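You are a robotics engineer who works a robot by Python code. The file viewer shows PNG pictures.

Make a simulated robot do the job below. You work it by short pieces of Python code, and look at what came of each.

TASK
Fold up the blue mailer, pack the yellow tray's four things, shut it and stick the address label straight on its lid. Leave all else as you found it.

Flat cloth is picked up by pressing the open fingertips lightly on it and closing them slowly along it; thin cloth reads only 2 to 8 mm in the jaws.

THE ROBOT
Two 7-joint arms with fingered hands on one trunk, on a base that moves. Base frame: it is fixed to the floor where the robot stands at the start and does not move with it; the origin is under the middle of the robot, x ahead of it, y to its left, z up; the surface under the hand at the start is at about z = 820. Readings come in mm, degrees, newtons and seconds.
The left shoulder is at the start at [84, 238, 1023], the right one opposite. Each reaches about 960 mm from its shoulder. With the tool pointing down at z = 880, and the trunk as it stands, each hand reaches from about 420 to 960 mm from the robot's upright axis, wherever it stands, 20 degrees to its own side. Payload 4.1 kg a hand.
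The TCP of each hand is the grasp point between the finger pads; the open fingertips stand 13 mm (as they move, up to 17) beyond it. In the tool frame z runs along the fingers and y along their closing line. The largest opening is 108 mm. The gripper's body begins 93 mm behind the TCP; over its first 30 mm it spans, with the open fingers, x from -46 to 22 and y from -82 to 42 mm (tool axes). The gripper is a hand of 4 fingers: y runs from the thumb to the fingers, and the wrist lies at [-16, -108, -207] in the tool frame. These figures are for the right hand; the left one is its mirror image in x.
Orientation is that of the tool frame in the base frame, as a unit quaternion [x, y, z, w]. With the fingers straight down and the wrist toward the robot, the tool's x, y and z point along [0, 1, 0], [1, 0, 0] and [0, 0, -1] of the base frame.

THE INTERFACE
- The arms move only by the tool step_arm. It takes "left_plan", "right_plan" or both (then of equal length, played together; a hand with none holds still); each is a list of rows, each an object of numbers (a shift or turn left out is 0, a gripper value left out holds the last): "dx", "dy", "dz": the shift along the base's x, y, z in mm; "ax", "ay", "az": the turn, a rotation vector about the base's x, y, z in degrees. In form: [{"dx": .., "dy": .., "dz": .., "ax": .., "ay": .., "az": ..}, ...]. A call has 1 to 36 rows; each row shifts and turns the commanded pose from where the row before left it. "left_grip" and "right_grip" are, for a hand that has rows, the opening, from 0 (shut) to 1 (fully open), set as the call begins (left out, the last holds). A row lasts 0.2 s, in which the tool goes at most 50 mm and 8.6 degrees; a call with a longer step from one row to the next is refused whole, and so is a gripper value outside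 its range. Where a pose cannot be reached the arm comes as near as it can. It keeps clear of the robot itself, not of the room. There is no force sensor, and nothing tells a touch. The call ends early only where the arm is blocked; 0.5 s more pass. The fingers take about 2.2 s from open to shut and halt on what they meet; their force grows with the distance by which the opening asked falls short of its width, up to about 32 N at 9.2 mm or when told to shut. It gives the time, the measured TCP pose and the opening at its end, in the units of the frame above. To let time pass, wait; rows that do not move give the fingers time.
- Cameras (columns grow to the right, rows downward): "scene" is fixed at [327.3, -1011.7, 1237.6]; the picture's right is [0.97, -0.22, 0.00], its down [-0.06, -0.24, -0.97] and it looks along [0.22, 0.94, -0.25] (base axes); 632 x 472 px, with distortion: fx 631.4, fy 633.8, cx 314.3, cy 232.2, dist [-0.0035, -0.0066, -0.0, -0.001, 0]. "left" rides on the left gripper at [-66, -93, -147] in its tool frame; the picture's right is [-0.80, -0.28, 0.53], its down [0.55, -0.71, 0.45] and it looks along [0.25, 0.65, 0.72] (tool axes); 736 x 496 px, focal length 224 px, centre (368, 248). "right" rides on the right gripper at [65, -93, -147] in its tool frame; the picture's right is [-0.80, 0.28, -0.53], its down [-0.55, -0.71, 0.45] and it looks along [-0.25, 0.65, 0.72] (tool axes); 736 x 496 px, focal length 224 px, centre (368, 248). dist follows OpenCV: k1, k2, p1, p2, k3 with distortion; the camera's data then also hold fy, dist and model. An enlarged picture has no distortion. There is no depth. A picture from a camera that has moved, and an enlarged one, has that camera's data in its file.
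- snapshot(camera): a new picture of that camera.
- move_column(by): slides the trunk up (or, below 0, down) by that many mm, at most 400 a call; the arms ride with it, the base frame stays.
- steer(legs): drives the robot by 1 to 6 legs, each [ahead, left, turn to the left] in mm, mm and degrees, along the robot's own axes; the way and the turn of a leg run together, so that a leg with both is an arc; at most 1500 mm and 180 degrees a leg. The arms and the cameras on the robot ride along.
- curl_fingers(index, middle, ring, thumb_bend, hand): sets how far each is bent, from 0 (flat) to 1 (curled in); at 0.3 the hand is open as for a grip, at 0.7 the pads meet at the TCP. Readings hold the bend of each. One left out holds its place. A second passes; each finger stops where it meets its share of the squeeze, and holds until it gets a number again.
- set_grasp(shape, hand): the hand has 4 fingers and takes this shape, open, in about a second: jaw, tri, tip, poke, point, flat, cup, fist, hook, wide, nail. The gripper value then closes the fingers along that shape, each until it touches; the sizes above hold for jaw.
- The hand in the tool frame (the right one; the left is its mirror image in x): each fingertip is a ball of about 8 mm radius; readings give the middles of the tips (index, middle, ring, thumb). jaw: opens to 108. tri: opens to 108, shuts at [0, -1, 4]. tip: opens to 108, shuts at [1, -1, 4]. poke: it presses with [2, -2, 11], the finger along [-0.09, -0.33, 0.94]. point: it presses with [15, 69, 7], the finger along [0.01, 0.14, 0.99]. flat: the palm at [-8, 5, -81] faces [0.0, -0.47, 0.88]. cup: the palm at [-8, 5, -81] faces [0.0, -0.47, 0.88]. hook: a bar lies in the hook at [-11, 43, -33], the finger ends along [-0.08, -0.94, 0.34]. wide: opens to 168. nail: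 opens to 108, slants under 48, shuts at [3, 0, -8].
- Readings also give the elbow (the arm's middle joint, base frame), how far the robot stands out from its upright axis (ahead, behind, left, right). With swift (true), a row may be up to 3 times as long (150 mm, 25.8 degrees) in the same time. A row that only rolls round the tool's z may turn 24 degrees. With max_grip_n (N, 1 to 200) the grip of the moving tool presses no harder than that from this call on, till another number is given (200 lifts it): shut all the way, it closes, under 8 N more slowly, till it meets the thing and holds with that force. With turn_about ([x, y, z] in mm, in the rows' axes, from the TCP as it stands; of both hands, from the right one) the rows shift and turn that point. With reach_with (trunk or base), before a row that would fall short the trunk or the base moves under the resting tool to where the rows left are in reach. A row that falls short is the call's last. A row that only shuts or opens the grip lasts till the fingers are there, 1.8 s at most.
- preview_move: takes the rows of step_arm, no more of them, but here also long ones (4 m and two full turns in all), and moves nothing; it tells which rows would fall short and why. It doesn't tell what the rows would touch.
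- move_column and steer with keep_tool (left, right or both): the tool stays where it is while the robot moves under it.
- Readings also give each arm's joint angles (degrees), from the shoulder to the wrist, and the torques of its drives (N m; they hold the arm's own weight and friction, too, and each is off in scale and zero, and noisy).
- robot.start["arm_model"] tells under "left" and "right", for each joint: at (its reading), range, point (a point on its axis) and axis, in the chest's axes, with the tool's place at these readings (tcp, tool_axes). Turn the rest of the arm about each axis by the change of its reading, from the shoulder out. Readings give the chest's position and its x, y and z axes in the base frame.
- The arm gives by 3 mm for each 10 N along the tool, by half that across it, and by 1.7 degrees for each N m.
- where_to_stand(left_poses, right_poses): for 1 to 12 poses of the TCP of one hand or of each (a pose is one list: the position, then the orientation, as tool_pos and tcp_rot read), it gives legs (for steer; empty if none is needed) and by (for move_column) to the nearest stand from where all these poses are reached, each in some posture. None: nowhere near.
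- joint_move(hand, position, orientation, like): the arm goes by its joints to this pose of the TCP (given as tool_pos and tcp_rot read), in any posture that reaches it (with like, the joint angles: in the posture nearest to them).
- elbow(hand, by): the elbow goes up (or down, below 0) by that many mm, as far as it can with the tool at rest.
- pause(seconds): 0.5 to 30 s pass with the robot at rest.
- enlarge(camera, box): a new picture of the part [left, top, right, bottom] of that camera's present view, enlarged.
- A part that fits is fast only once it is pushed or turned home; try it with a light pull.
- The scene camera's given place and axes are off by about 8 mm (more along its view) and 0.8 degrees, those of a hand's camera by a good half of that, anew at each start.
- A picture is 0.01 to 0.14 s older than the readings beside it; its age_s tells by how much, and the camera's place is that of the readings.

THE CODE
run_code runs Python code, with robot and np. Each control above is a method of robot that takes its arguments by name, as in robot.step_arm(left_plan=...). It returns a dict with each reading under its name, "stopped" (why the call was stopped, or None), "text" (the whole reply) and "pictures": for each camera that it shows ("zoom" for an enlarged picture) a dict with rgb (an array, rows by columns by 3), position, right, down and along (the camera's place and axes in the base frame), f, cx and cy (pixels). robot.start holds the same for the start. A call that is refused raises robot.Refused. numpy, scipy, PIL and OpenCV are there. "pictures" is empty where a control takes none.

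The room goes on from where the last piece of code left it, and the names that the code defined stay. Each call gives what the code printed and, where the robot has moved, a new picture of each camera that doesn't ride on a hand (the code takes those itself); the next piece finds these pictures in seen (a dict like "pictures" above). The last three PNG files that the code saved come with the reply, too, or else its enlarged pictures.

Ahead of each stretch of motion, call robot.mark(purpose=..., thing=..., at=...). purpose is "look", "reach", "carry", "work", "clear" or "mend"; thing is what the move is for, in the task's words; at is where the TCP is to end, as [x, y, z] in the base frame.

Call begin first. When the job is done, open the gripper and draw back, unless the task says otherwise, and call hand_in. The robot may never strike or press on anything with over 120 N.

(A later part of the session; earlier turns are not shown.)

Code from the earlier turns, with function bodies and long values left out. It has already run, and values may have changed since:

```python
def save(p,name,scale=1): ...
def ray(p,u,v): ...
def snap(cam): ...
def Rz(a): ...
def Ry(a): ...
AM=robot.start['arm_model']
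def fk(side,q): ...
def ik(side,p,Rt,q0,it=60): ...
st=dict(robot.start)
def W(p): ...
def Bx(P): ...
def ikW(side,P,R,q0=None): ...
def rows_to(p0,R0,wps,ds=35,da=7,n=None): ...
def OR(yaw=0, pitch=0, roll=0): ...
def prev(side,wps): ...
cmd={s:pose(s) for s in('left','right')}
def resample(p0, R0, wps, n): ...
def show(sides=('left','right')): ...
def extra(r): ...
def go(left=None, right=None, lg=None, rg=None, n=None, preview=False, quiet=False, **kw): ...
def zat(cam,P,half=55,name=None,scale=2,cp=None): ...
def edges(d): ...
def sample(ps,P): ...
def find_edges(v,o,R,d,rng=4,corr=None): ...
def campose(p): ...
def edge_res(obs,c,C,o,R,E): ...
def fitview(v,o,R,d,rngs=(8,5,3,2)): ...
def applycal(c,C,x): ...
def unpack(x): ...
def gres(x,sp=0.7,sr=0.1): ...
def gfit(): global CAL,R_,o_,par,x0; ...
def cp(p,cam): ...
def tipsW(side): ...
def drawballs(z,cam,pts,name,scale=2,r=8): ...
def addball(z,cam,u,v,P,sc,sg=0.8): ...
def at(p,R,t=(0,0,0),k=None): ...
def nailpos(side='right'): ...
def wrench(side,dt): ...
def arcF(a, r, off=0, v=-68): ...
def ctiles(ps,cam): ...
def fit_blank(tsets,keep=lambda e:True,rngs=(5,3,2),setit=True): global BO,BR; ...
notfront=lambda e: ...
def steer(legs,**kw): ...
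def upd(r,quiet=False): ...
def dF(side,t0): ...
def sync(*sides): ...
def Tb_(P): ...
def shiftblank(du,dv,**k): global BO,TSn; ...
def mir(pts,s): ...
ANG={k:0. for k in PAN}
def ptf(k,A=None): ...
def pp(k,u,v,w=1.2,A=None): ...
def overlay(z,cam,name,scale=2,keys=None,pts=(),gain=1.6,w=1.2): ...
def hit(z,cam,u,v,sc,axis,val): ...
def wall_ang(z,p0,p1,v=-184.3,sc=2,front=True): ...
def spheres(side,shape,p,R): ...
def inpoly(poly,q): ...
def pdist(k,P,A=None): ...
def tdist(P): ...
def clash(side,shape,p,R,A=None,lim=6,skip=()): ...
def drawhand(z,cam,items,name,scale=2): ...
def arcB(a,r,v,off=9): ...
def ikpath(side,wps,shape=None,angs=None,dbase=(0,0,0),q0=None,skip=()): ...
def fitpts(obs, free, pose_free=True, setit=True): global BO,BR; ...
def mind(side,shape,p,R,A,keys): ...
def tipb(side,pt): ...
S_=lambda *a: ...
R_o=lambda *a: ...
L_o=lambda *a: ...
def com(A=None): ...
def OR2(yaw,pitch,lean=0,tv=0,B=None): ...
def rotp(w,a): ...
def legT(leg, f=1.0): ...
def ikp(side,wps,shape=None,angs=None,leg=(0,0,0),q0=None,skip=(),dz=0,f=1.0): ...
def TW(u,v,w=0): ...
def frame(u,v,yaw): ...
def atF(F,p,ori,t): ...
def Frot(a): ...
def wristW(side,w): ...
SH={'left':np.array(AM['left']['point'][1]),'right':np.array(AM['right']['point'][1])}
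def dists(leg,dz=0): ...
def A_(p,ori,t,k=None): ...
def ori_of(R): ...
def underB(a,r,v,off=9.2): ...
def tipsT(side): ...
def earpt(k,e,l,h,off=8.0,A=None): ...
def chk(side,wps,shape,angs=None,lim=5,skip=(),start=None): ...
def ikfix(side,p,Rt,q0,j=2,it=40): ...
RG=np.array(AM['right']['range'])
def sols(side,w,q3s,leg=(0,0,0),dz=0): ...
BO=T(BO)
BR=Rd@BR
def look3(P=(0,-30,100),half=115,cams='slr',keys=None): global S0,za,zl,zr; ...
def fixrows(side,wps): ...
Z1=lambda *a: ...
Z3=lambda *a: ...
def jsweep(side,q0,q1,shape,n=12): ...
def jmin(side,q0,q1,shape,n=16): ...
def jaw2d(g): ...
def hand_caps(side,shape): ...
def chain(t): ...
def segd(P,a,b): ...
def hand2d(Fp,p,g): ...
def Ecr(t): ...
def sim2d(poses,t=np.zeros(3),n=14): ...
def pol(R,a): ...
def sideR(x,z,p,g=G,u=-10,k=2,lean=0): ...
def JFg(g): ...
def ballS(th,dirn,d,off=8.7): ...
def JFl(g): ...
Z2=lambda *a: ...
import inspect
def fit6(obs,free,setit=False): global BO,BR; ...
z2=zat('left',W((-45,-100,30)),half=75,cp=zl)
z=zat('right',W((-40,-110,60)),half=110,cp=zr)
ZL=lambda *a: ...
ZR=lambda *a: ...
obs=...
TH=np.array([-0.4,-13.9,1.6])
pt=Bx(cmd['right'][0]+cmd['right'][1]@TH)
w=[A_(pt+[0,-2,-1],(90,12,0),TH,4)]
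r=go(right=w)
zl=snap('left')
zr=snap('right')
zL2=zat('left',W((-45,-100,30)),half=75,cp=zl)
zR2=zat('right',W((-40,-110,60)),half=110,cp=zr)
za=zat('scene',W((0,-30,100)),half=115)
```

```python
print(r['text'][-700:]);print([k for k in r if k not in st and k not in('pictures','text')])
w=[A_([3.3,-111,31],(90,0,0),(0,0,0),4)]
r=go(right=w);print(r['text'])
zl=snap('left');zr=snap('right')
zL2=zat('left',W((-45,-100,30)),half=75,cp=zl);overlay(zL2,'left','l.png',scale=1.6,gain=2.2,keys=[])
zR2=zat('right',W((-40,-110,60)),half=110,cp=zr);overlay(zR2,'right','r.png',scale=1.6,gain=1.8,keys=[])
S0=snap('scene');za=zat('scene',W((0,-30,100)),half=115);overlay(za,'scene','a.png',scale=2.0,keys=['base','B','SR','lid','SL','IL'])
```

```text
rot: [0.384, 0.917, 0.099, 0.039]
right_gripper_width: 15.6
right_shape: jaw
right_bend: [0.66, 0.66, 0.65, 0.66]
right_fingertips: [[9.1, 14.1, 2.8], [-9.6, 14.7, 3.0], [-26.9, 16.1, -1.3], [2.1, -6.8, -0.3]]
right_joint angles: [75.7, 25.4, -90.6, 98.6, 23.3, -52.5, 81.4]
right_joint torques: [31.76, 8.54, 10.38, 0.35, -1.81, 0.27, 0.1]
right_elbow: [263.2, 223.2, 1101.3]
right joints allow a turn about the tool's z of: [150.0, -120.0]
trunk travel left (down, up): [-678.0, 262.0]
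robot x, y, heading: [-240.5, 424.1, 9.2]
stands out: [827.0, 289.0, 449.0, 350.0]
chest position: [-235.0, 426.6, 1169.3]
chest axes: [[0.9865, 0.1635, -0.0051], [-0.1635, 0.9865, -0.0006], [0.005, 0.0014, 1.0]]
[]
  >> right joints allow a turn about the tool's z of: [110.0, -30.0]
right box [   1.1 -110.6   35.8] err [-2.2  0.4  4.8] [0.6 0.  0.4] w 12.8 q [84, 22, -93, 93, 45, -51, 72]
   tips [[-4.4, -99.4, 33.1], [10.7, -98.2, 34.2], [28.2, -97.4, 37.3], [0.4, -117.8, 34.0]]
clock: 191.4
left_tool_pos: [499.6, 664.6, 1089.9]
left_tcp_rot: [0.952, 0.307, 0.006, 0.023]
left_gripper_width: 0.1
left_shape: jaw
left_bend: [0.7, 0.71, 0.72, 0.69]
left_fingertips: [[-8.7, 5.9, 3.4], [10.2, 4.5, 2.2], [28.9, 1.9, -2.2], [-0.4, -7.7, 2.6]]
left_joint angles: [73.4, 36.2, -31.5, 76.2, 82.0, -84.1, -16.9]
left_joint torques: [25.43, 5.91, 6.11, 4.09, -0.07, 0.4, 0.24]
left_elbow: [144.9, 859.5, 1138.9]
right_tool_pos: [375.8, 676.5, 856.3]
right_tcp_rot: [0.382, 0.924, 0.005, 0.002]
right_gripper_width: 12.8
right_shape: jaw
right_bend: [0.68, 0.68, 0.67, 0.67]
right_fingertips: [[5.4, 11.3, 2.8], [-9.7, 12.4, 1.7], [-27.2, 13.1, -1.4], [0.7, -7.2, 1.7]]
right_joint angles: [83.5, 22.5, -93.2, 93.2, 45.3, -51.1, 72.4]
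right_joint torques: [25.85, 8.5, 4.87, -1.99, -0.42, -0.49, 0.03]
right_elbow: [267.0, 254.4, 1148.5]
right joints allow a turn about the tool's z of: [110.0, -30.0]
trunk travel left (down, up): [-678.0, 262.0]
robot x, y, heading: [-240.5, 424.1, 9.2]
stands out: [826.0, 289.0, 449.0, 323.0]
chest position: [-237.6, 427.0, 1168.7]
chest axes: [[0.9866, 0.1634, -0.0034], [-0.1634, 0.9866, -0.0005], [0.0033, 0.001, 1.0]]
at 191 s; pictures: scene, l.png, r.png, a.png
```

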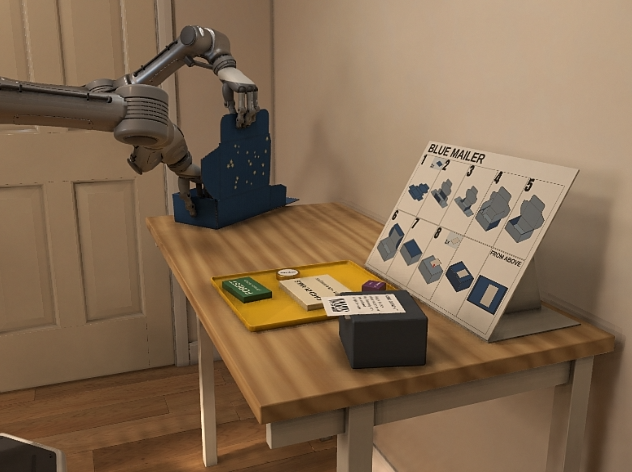

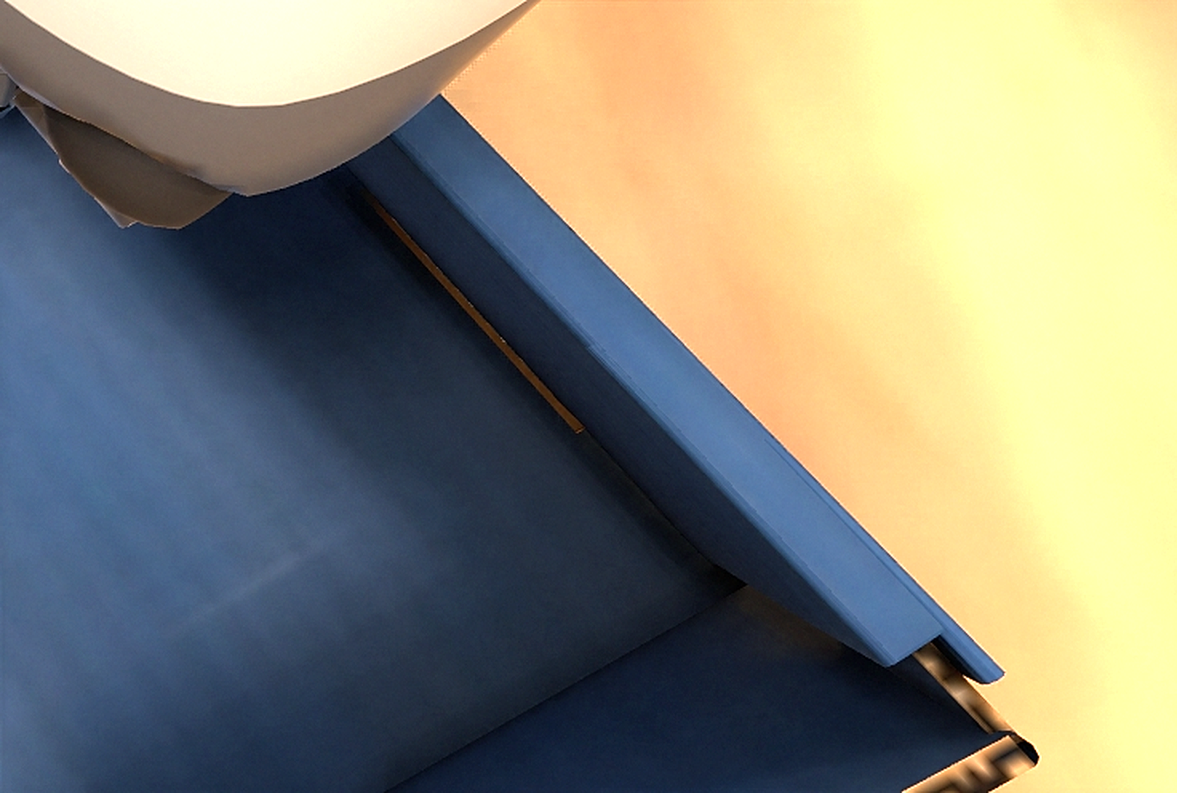

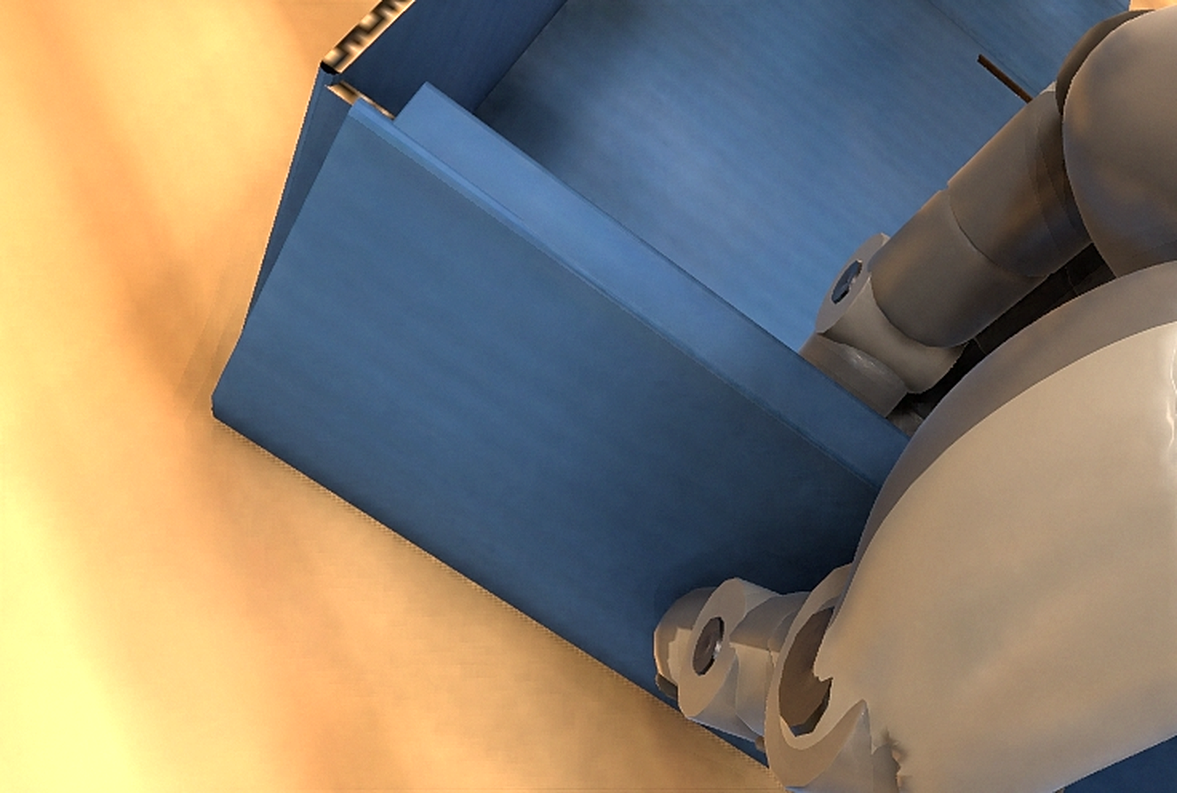

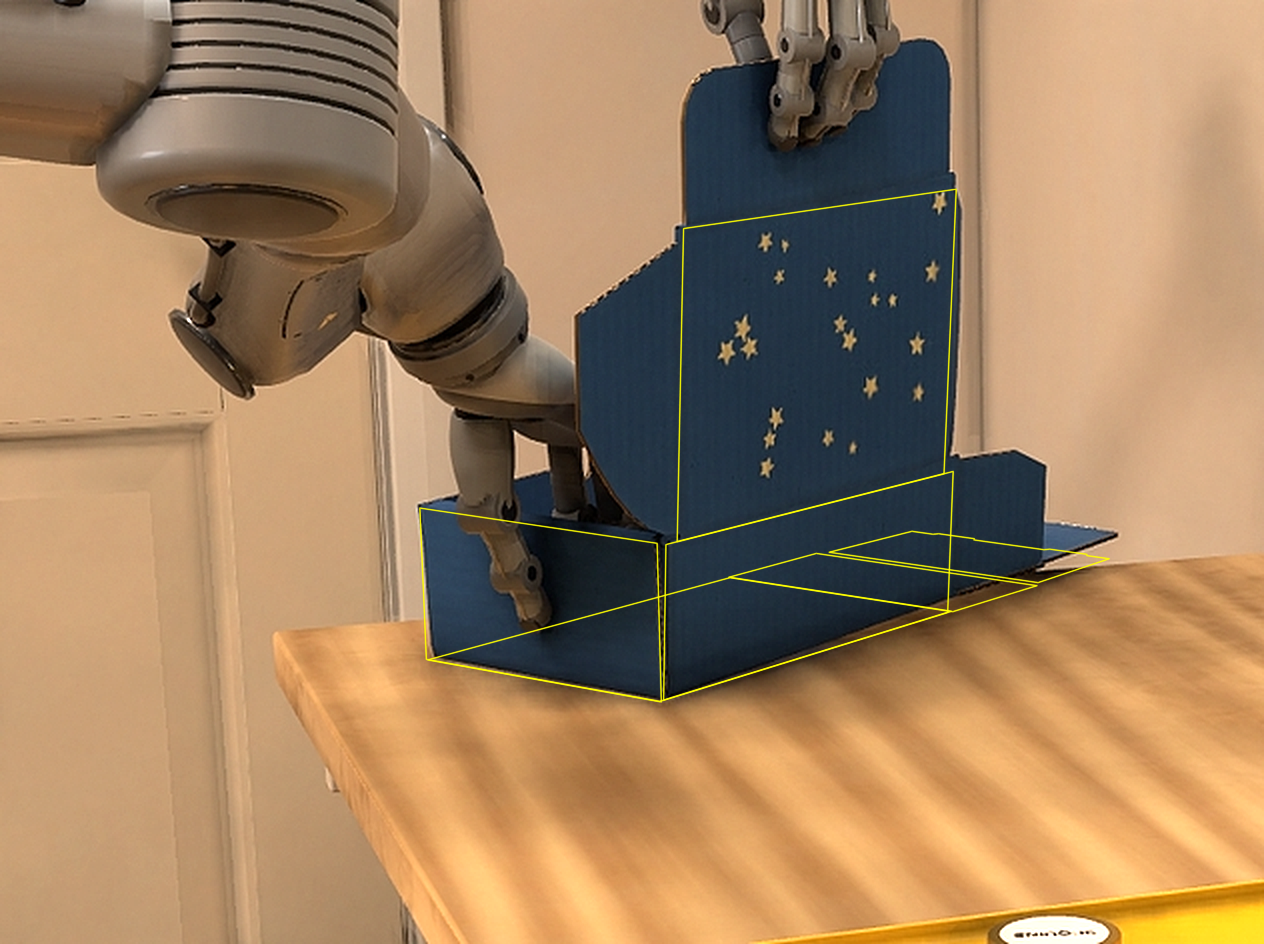

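```python
obs=[S_(661,698,'SR',77.5,-116,0),S_(433,655,'SR',-77.5,-116,0),S_(952,597,'B',76.3,113,0),S_(956,456,'B',153,113,0),S_(678,226,'lid',302,-105,0),S_(955,173,'lid',302,105,0),S_(1117,535,'IL',70.5,273.8,1),S_(577,315,'dR',271.8,-171.9,1),S_(418,505,'F',-153,-113,0),
ZR(213,413,'SR',-77.5,-116,0),ZR(353,103,'SR',-77.5,-193,0),ZR(427,81,'sR',-73.5,-199.7,0),ZR(322,65,'F',-153,-113,0),
ZL(1038,760,'F',-153,-113,0),ZL(1003,677,'SR',-77.5,-193,0),ZL(887,666,'sR',-73.5,-199.7,0),ZL(715,562,'IR',-70.5,-273.8,0),ZL(578,434,'base',-55,-106.7,2.4),ZL(368,200,'base',-25,-106.7,2.4)]
ANG.update(SR=91,sR=90,IR=88)
fit6(obs,['B','lid','F','SR','sR','IR','dR'])
z=zat('left',W((-42,-108,3)),half=28,cp=zl);overlay(z,'left','l.png',scale=1.6,gain=3.0,keys=[])
z=zat('scene',W((76,-114,70)),half=22);overlay(z,'scene','a.png',scale=1.6,gain=3.0,keys=[])
```

```text
shift [-1.3  6.2 -0.7] roll,pitch,dz [1.9 0.  4. ] {'B': 86.7, 'lid': -1.2, 'F': 86.4, 'SR': 91.1, 'sR': 99.1, 'IR': 81.2, 'dR': -0.8} res [0.7 1.2 1.4 0.1 0.9 1.  0.3 0.5 0.2 1.  0.8 0.4 0.8 0.4 0.4 0.4 0.9 0.8
 0.2]
at 191 s; pictures: l.png, a.png
```

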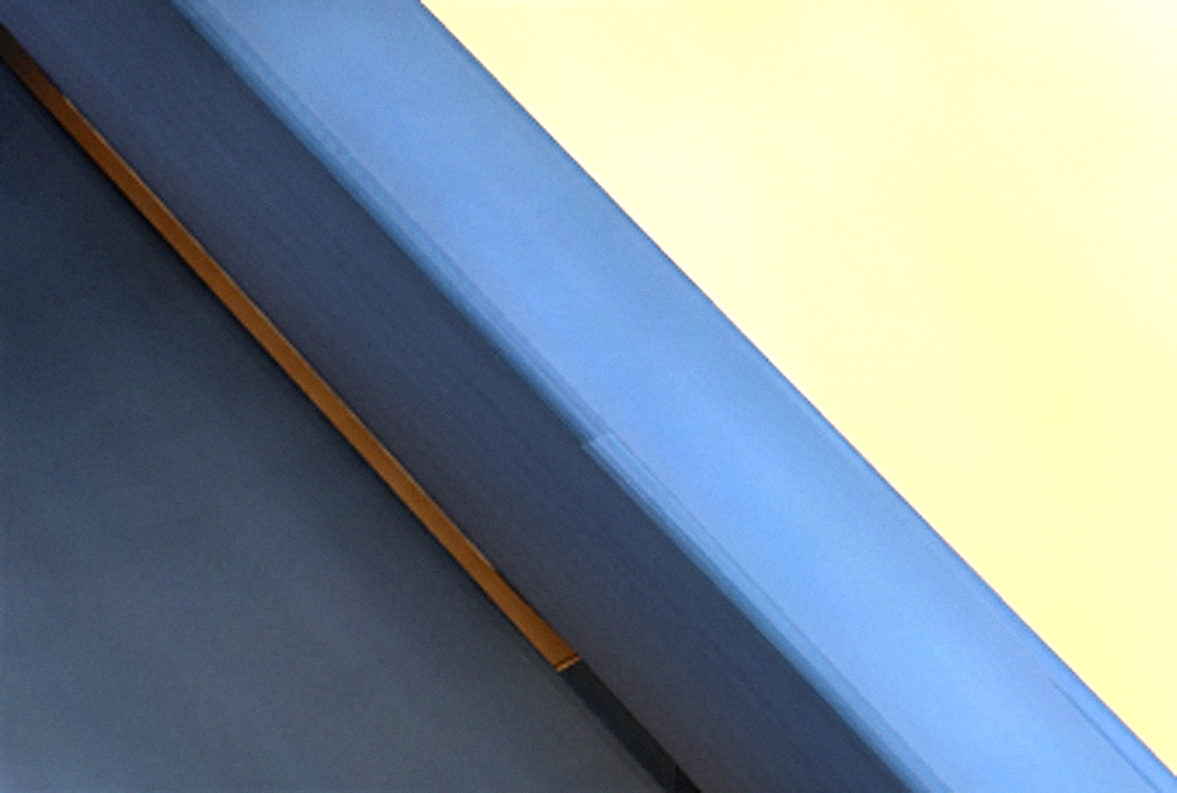

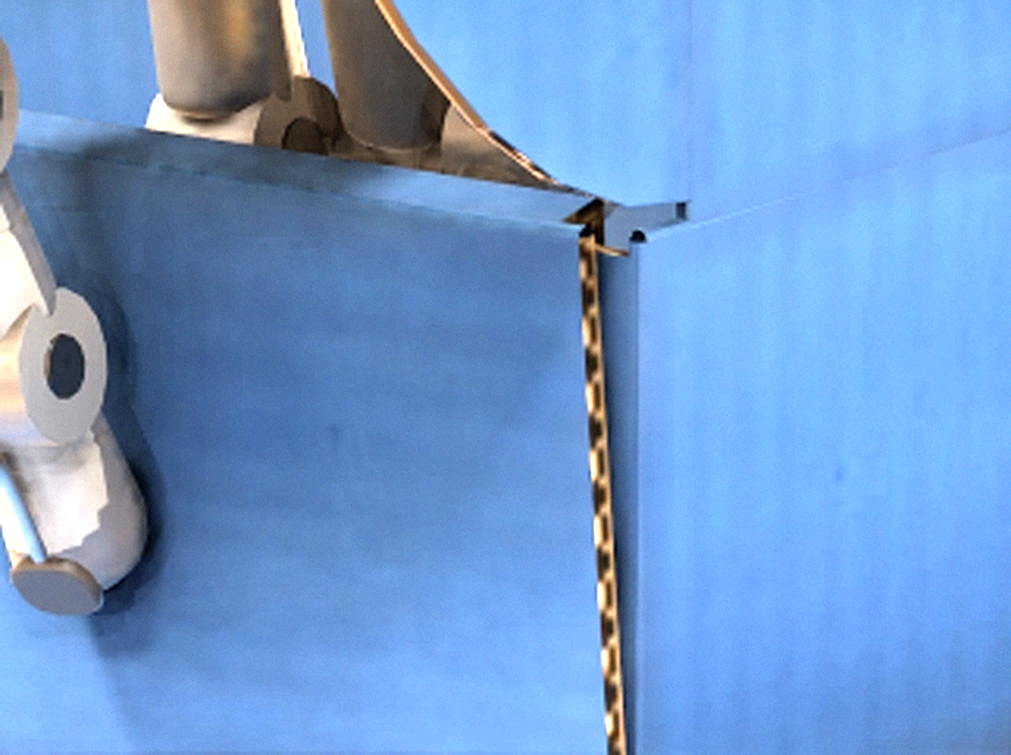

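```python
fit6(obs,['B','lid','F','SR','sR','IR','dR'],True)
print(RG);print(SH)
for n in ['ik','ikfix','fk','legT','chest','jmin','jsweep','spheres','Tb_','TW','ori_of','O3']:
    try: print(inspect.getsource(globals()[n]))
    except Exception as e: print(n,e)
print('box in table',Tb_(BO),np.degrees(np.arctan2(BR[1,0],BR[0,0]))-9.15);show()
```

```text
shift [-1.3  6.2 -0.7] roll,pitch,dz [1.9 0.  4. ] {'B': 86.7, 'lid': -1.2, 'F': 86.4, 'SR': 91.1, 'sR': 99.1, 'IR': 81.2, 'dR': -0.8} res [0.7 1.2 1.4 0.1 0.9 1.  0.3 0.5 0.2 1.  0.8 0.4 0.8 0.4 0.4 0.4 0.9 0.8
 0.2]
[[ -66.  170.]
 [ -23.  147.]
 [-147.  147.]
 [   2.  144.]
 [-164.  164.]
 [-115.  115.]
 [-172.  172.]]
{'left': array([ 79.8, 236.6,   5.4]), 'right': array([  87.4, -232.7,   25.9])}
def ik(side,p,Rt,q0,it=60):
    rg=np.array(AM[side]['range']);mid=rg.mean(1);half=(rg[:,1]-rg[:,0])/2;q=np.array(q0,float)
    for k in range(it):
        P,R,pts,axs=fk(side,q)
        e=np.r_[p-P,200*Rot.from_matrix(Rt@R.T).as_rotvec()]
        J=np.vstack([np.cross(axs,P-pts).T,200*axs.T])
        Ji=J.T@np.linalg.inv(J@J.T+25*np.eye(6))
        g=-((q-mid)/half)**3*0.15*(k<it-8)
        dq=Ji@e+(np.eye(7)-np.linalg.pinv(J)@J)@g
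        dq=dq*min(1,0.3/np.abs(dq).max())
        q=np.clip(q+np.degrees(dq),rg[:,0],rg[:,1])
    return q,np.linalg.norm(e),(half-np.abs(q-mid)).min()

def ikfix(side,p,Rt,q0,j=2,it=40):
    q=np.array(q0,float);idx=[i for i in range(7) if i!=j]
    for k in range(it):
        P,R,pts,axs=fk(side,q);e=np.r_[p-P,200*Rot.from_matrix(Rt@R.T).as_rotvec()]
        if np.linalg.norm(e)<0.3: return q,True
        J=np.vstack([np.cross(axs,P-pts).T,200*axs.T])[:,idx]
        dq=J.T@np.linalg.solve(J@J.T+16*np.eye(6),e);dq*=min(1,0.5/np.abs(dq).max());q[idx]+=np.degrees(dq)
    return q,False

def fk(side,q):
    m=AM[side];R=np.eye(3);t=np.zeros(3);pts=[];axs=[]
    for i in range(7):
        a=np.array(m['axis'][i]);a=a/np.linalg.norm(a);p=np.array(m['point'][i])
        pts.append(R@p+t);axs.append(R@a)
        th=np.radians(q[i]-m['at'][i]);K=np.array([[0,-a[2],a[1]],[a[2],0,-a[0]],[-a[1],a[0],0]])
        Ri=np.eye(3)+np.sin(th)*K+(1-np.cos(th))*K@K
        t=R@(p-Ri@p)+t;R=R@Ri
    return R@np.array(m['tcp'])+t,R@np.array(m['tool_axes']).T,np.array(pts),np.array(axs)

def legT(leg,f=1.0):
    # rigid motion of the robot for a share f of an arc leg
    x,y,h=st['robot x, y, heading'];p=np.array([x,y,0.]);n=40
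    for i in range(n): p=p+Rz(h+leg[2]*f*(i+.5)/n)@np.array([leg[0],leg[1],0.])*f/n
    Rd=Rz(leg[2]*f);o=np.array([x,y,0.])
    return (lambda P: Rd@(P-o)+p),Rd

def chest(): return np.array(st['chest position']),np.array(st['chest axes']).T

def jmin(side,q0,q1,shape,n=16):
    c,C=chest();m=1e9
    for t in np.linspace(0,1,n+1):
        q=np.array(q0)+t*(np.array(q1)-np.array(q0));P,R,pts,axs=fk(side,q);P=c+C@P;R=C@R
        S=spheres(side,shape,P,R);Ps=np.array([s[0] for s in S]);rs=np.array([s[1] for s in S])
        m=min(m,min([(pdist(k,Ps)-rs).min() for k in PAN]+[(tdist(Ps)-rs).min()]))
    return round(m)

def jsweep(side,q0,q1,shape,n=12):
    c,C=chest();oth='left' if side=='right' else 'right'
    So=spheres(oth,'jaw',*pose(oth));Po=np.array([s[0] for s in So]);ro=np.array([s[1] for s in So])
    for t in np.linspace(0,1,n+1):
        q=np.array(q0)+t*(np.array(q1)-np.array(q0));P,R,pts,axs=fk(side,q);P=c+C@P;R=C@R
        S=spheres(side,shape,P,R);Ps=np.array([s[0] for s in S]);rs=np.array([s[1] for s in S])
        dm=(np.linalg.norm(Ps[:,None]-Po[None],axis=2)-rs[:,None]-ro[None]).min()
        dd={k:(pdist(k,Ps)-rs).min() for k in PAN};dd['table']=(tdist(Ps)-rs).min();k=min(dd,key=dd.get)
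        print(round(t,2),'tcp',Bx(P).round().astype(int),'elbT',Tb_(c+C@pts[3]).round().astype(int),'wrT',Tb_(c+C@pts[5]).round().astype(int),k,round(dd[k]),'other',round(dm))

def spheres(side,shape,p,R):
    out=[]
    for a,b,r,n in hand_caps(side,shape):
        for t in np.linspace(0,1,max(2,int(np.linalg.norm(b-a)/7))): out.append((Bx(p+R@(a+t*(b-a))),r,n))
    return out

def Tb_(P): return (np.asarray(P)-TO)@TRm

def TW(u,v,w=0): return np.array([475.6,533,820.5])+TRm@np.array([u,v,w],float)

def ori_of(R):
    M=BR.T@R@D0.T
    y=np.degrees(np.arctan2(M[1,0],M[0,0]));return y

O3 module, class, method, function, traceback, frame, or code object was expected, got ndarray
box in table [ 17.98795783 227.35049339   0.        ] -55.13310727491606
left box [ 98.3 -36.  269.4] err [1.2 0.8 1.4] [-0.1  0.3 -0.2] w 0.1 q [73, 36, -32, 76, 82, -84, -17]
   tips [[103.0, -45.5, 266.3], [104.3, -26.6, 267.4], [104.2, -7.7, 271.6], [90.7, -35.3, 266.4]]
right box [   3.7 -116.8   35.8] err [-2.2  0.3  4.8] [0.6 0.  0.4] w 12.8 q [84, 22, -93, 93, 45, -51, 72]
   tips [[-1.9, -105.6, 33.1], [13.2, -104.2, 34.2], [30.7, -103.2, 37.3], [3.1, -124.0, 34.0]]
at 191 s; pictures: none, as the robot has not moved
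```

```python
LPl=np.array([-13.1,103.4,-25.8])
def relpose(p,ori,t,psi,dx,dy,dz):
    B=Rz(psi);R=OR2(*ori,B=B);P=np.array([dx,dy,820.5-1169.0-dz])+B@np.array(p,float)-R@np.array(t,float)-np.array([5,0,0]);return P,R
LPOS=[((35,150,170),(-90,0,0),LPl),((125,150,170),(-95,0,0),LPl),((90,168,35),(-98,0,0),LPl),((57,58,35),(-50,0,0),LPl),((-90,168,35),(-90,0,0),LPl),((-57,58,35),(-90,-15,0),LPl),
      ((-10,243,-10),(-90,70,0),JFl(.68)),((10,170,124),(-90,43,0),JFl(.68)),((10,64,90),(-90,34,0),JFl(.68)),((0,113,33),(-90,0,0),(0,0,0))]
RPOS=((4,-117,33),(90,0,0),(0,0,0))
def evalc(psi,dx,dy,dz,verb=False):
    P,R=relpose(*RPOS,psi,dx,dy,dz);q,e,mg=ik('right',P,R,st['right_joint angles']);wr=np.linalg.norm(wristW('right',(P,R))-SH['right'])
    out=[(round(mg) if e<2 else -round(e),round(wr))]
    if verb: print('R',q.round(),e.round(1),round(wr))
    q=np.array([70,25,80,95,-30,-50,-80.])
    for L in LPOS:
        P,R=relpose(*L,psi,dx,dy,dz);q,e,mg=ik('left',P,R,q,40);wr=np.linalg.norm(wristW('left',(P,R))-SH['left'])
        out.append((round(mg) if e<2 else -round(e),round(wr)))
        if verb: print('L',q.round(),e.round(1),round(wr),'elb',fk('left',q)[2][3].round())
    return out
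print(st['left_joint angles'],np.array(AM['left']['range']).tolist())
for psi in(-15,0,15):
  for dx,dy in((560,0),(560,-100),(640,0),(640,-100),(500,-50)):
    print(psi,dx,dy,evalc(psi,dx,dy,0))
```

```text
[73.4, 36.2, -31.5, 76.2, 82.0, -84.1, -16.9] [[-66.0, 170.0], [-23.0, 147.0], [-147.0, 147.0], [2.0, 144.0], [-164.0, 164.0], [-115.0, 115.0], [-172.0, 172.0]]
-15 560 0 [(19, 450), (-9, 638), (-3, 738), (17, 733), (-1066, 502), (-1241, 552), (-1154, 512), (-1341, 779), (-1224, 650), (-1046, 599), (-1268, 560)]
-15 560 -100 [(3, 458), (-7, 631), (11, 736), (14, 729), (34, 510), (37, 535), (34, 526), (-39, 754), (-1439, 631), (-820, 598), (-809, 574)]
-15 640 0 [(35, 526), (-3, 717), (-79, 817), (-77, 812), (48, 579), (32, 628), (39, 591), (-82, 842), (-6, 724), (-1407, 676), (-858, 639)]
-15 640 -100 [(37, 534), (1, 711), (-76, 815), (-72, 807), (-1028, 586), (-1314, 612), (-1293, 603), (-1333, 819), (-1036, 708), (-1318, 675), (-1043, 651)]
-15 500 -50 [(8, 395), (0, 573), (0, 675), (3, 671), (-31, 446), (4, 485), (-59, 459), (-84, 719), (-414, 582), (-301, 540), (-243, 507)]
0 560 0 [(31, 506), (1, 554), (1, 659), (4, 653), (-8, 441), (7, 460), (-9, 457), (-124, 691), (-71, 556), (-11, 526), (-9, 505)]
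0 560 -100 [(41, 514), (1, 540), (4, 648), (7, 640), (-110, 451), (0, 439), (-110, 472), (-129, 660), (-62, 531), (-5, 522), (-59, 517)]
0 640 0 [(49, 584), (-3, 632), (-4, 738), (22, 730), (35, 517), (37, 533), (36, 535), (-26, 748), (-1352, 628), (-1280, 602), (-1241, 583)]
0 640 -100 [(47, 591), (0, 620), (13, 728), (12, 718), (24, 526), (33, 515), (39, 549), (8, 719), (37, 605), (49, 598), (48, 594)]
0 500 -50 [(11, 450), (3, 485), (3, 592), (5, 587), (-85, 387), (2, 392), (-96, 404), (-189, 633), (-85, 487), (-38, 466), (-59, 451)]
15 560 0 [(44, 562), (5, 462), (5, 570), (6, 564), (-40, 385), (7, 365), (-47, 404), (-216, 604), (-72, 457), (-15, 451), (-6, 449)]
15 560 -100 [(43, 567), (0, 445), (8, 552), (4, 543), (-199, 403), (-19, 347), (-171, 425), (-211, 571), (-82, 428), (-21, 448), (-121, 464)]
15 640 0 [(38, 640), (2, 539), (5, 648), (7, 639), (-10, 460), (7, 437), (-13, 482), (-137, 653), (-41, 526), (-7, 525), (-16, 526)]
15 640 -100 [(33, 645), (1, 525), (7, 632), (10, 621), (-122, 475), (-4, 422), (-102, 500), (-133, 623), (-32, 501), (-12, 522), (-34, 539)]
15 500 -50 [(42, 505), (6, 392), (8, 500), (8, 495), (-158, 336), (1, 300), (-145, 355), (-246, 553), (-95, 389), (-52, 392), (-104, 397)]
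at 191 s; pictures: none, as the robot has not moved
```

```python
def evalc(psi,dx,dy,dz,verb=False,L_=None):
    P,R=relpose(*RPOS,psi,dx,dy,dz);q,e,mg=ik('right',P,R,st['right_joint angles']);wr=np.linalg.norm(wristW('right',(P,R))-SH['right'])
    out=[(round(mg) if e<2 else -round(e),round(wr))]
    if verb: print('R',q.round(),e.round(1),round(wr),'elb',fk('right',q)[2][3].round())
    for L in (L_ or LPOS):
        P,R=relpose(*L,psi,dx,dy,dz);best=None
        for seed in ([73,30,-60,90,50,-60,40],[55,25,-80,100,-10,-55,80]):
            q,e,mg=ik('left',P,R,seed,40);sc=mg if e<2 else -e
            if best is None or sc>best[0]: best=(sc,q)
        wr=np.linalg.norm(wristW('left',(P,R))-SH['left']);q=best[1]
        out.append((round(best[0]),round(wr)))
        if verb: print('L',q.round(),round(best[0]),round(wr),'elb',fk('left',q)[2][3].round())
    return out
for psi in(0,10,20):
  for dx,dy in((560,0),(560,-100),(620,0),(620,-100),(500,-50)):
    print(psi,dx,dy,evalc(psi,dx,dy,0))
```

```text
0 560 0 [(31, 506), (41, 554), (43, 659), (47, 653), (20, 441), (31, 460), (20, 457), (16, 691), (56, 556), (50, 526), (30, 505)]
0 560 -100 [(41, 514), (38, 540), (41, 648), (41, 640), (22, 451), (17, 439), (23, 472), (31, 660), (51, 531), (48, 522), (33, 517)]
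0 620 0 [(44, 564), (42, 612), (21, 718), (28, 711), (30, 498), (35, 514), (32, 516), (-25, 733), (49, 610), (63, 583), (43, 563)]
0 620 -100 [(46, 572), (41, 600), (29, 708), (34, 698), (33, 508), (28, 496), (35, 529), (21, 704), (62, 587), (62, 579), (46, 575)]
0 500 -50 [(11, 450), (31, 485), (40, 592), (44, 587), (11, 387), (8, 392), (10, 404), (30, 633), (41, 487), (36, 466), (19, 451)]
10 560 0 [(39, 544), (32, 493), (41, 601), (46, 594), (14, 402), (9, 396), (13, 421), (33, 632), (42, 490), (38, 476), (22, 467)]
10 560 -100 [(49, 550), (24, 477), (43, 585), (47, 576), (17, 417), (6, 377), (17, 439), (47, 600), (36, 462), (36, 472), (25, 481)]
10 620 0 [(44, 602), (41, 551), (44, 659), (44, 651), (24, 459), (19, 450), (24, 480), (28, 670), (53, 542), (50, 532), (34, 525)]
10 620 -100 [(40, 608), (37, 537), (38, 645), (45, 634), (27, 472), (16, 433), (28, 496), (43, 640), (47, 517), (48, 528), (37, 538)]
10 500 -50 [(36, 487), (13, 423), (36, 532), (35, 526), (6, 352), (-21, 330), (4, 370), (44, 578), (29, 422), (26, 416), (12, 414)]
20 560 0 [(42, 580), (15, 431), (38, 539), (37, 532), (9, 368), (-6, 335), (7, 388), (47, 576), (29, 424), (28, 427), (16, 431)]
20 560 -100 [(38, 584), (11, 413), (33, 518), (31, 510), (13, 390), (-16, 320), (12, 412), (54, 545), (24, 395), (26, 425), (20, 447)]
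20 620 0 [(36, 639), (26, 488), (43, 597), (50, 588), (19, 425), (8, 388), (18, 447), (45, 610), (39, 474), (38, 481), (27, 489)]
20 620 -100 [(32, 642), (23, 473), (47, 578), (45, 568), (23, 443), (7, 375), (22, 467), (59, 580), (33, 448), (36, 480), (31, 504)]
20 500 -50 [(46, 522), (1, 360), (22, 468), (22, 463), (2, 323), (-89, 271), (-5, 341), (49, 528), (18, 357), (17, 369), (8, 380)]
at 191 s; pictures: none, as the robot has not moved
```

```python
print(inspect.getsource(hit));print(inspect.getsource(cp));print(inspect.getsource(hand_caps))
S0=snap('scene');q=cp(S0,'scene')
for px in((0,388),(90,377),(172,366),(200,362)):
    print(px,Tb_(hit(q,px,0)).round())
print('base in table',Tb_(np.r_[st['robot x, y, heading'][:2],0]).round())
save(S0,'a.png',2)
```

```text
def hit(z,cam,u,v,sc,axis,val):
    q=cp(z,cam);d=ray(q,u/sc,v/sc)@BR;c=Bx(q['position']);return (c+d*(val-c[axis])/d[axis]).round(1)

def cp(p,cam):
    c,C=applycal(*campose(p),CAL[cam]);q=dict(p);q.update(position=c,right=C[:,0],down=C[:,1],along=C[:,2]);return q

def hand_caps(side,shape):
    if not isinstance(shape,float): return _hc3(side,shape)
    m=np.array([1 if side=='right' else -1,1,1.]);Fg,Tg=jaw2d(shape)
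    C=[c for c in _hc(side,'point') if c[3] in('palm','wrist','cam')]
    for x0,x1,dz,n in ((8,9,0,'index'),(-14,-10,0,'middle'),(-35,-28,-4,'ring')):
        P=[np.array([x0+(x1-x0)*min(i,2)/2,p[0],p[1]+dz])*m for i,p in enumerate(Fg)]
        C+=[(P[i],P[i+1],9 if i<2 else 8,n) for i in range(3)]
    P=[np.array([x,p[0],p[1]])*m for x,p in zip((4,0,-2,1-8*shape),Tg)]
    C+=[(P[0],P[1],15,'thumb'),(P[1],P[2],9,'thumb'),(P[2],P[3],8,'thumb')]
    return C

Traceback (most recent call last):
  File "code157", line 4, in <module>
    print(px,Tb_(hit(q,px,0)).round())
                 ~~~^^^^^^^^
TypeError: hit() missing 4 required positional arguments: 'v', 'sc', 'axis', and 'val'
at 191 s; pictures: none, as the robot has not moved
```

```python
def onz(q,u,v,z):
    d=ray(q,u,v);return q['position']+d*(z-q['position'][2])/d[2]
for px in((0,388),(90,377),(172,366),(200,362)):
    print(px,Tb_(onz(q,*px,0)).round())
print('base in table',Tb_(np.r_[st['robot x, y, heading'][:2],0]).round())
zr=snap('right');qr=cp(zr,'right')
save(S0,'a.png',2);save(zr,'r.png',1.6)
```

```text
(0, 388) [-709. 1082. -820.]
(90, 377) [-372. 1049. -820.]
(172, 366) [ -41. 1027. -820.]
(200, 362) [  79. 1021. -820.]
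base in table [-724.    6. -820.]
at 191 s; pictures: a.png, r.png
```

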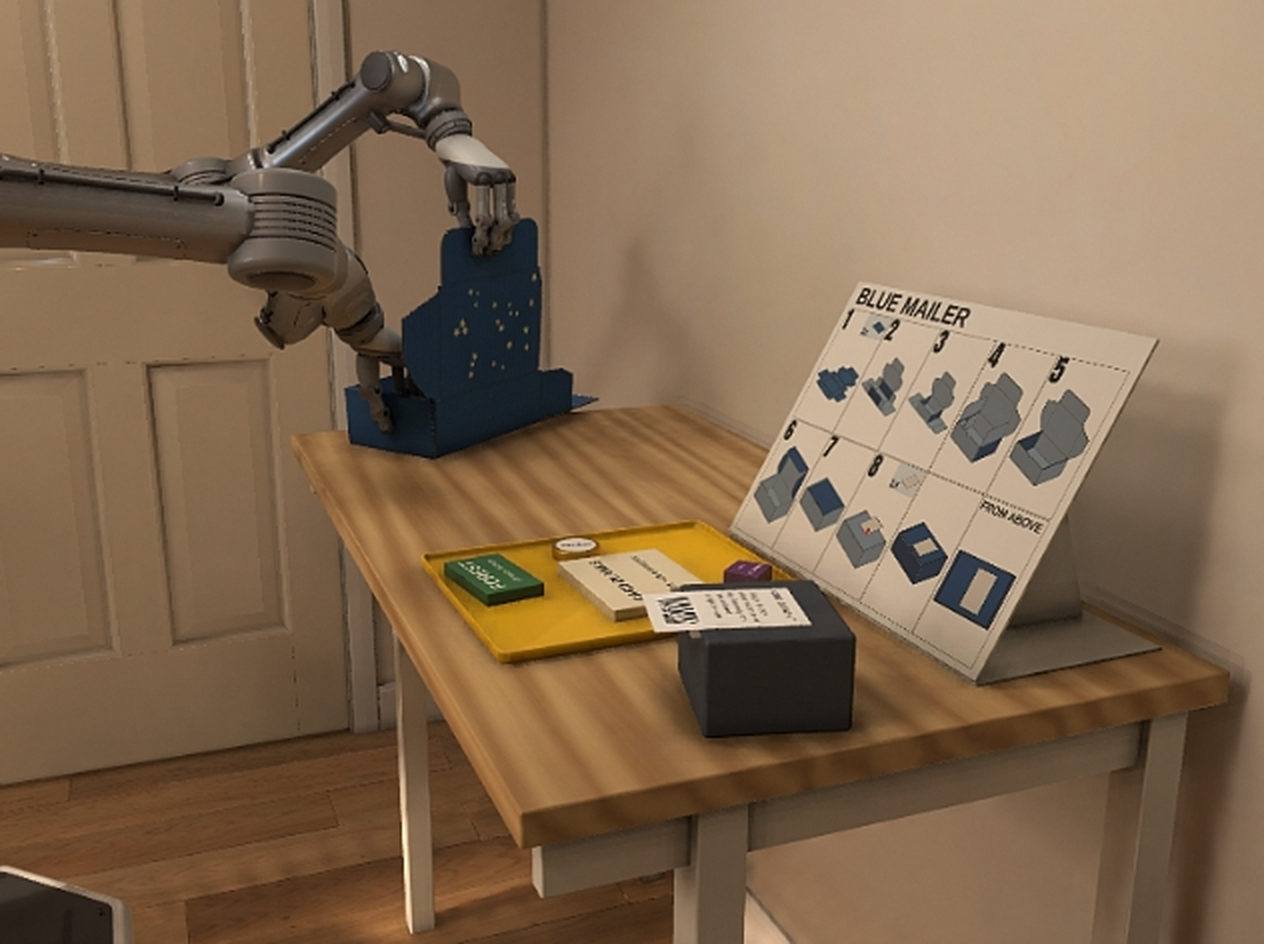

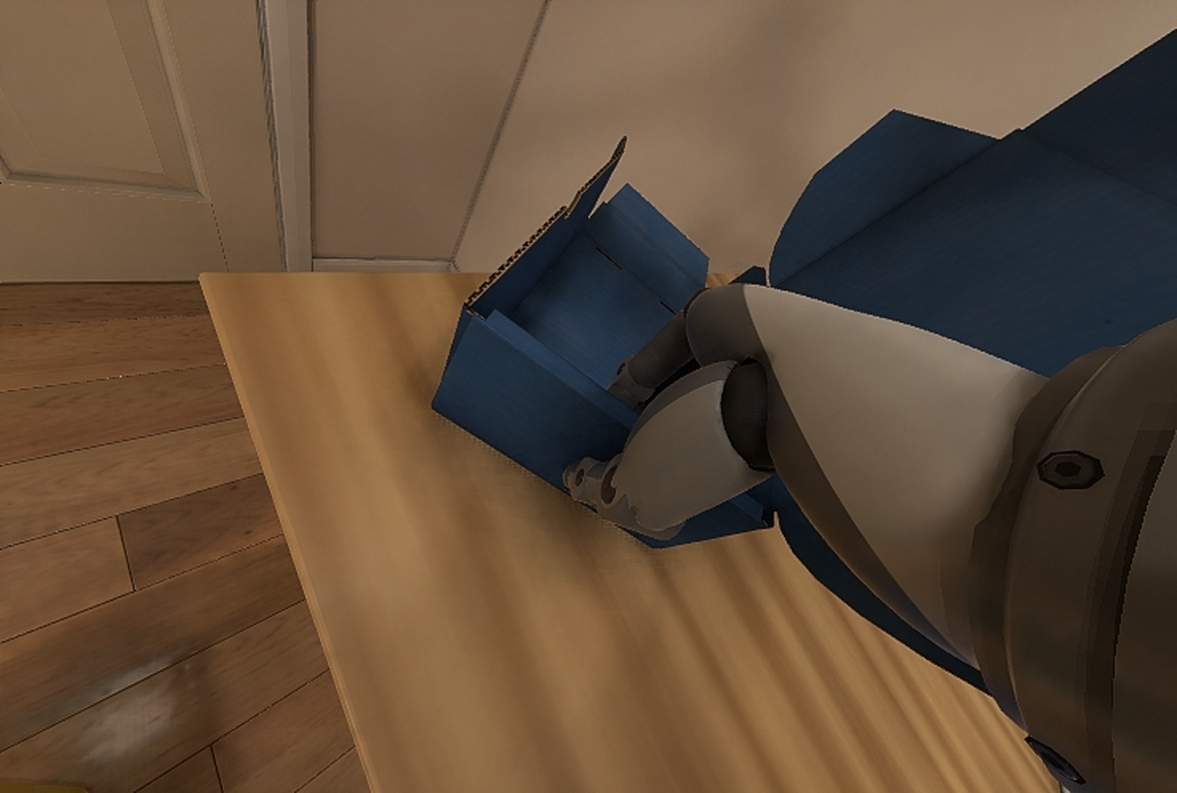

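```python
pL,RL=cmd['left']
robot.mark(purpose='clear',thing='blue mailer: tuck flap',at=(pL+[0,0,72]).tolist())
go(left=[(pL,RL,1),(pL+[0,0,30],RL,2),(pL+[0,0,72],RL,2)],lg=0.3,max_grip_n=30)
robot.mark(purpose='reach',thing='blue mailer: left side',at=TW(140,395,340).tolist())
T,Rd=steer([[104,264,0]],keep_tool='right');show()
look3((0,-30,100),130,'slr')
```

```text
>> left joints allow a turn about the tool's z of: [30.0, -160.0]
left box [ 97.2 -36.3 342.2] err [0.2 0.6 2.2] [-0.2  0.1 -0. ] w 30.4 q [81, 36, -30, 71, 84, -89, -16]
   tips [[120.4, -48.5, 338.3], [122.8, -29.7, 339.1], [124.9, -12.6, 343.8], [74.5, -30.9, 337.8]]
base [-240.5  424.1    9.2] [-178.   695.2    9.5]
left box [-57.4 196.7 340.8] err [ 0.7 -1.5  0.8] [-0.2  0.1 -0.3] w 30.4 q [80, 36, -30, 72, 84, -89, -16]
   tips [[-34.3, 184.5, 336.9], [-31.8, 203.3, 337.7], [-29.7, 220.4, 342.4], [-80.2, 202.1, 336.4]]
right box [   7.3 -117.1   35.6] err [ 1.3 -0.   4.6] [0.6 0.1 0.5] w 12.7 q [71, 63, -97, 130, 28, -48, 73]
   tips [[-0.9, -105.3, 31.9], [17.0, -103.5, 34.6], [33.6, -102.9, 37.8], [5.6, -124.2, 34.8]]
at 201 s; pictures: scene, a.png, r.png, l.png
```

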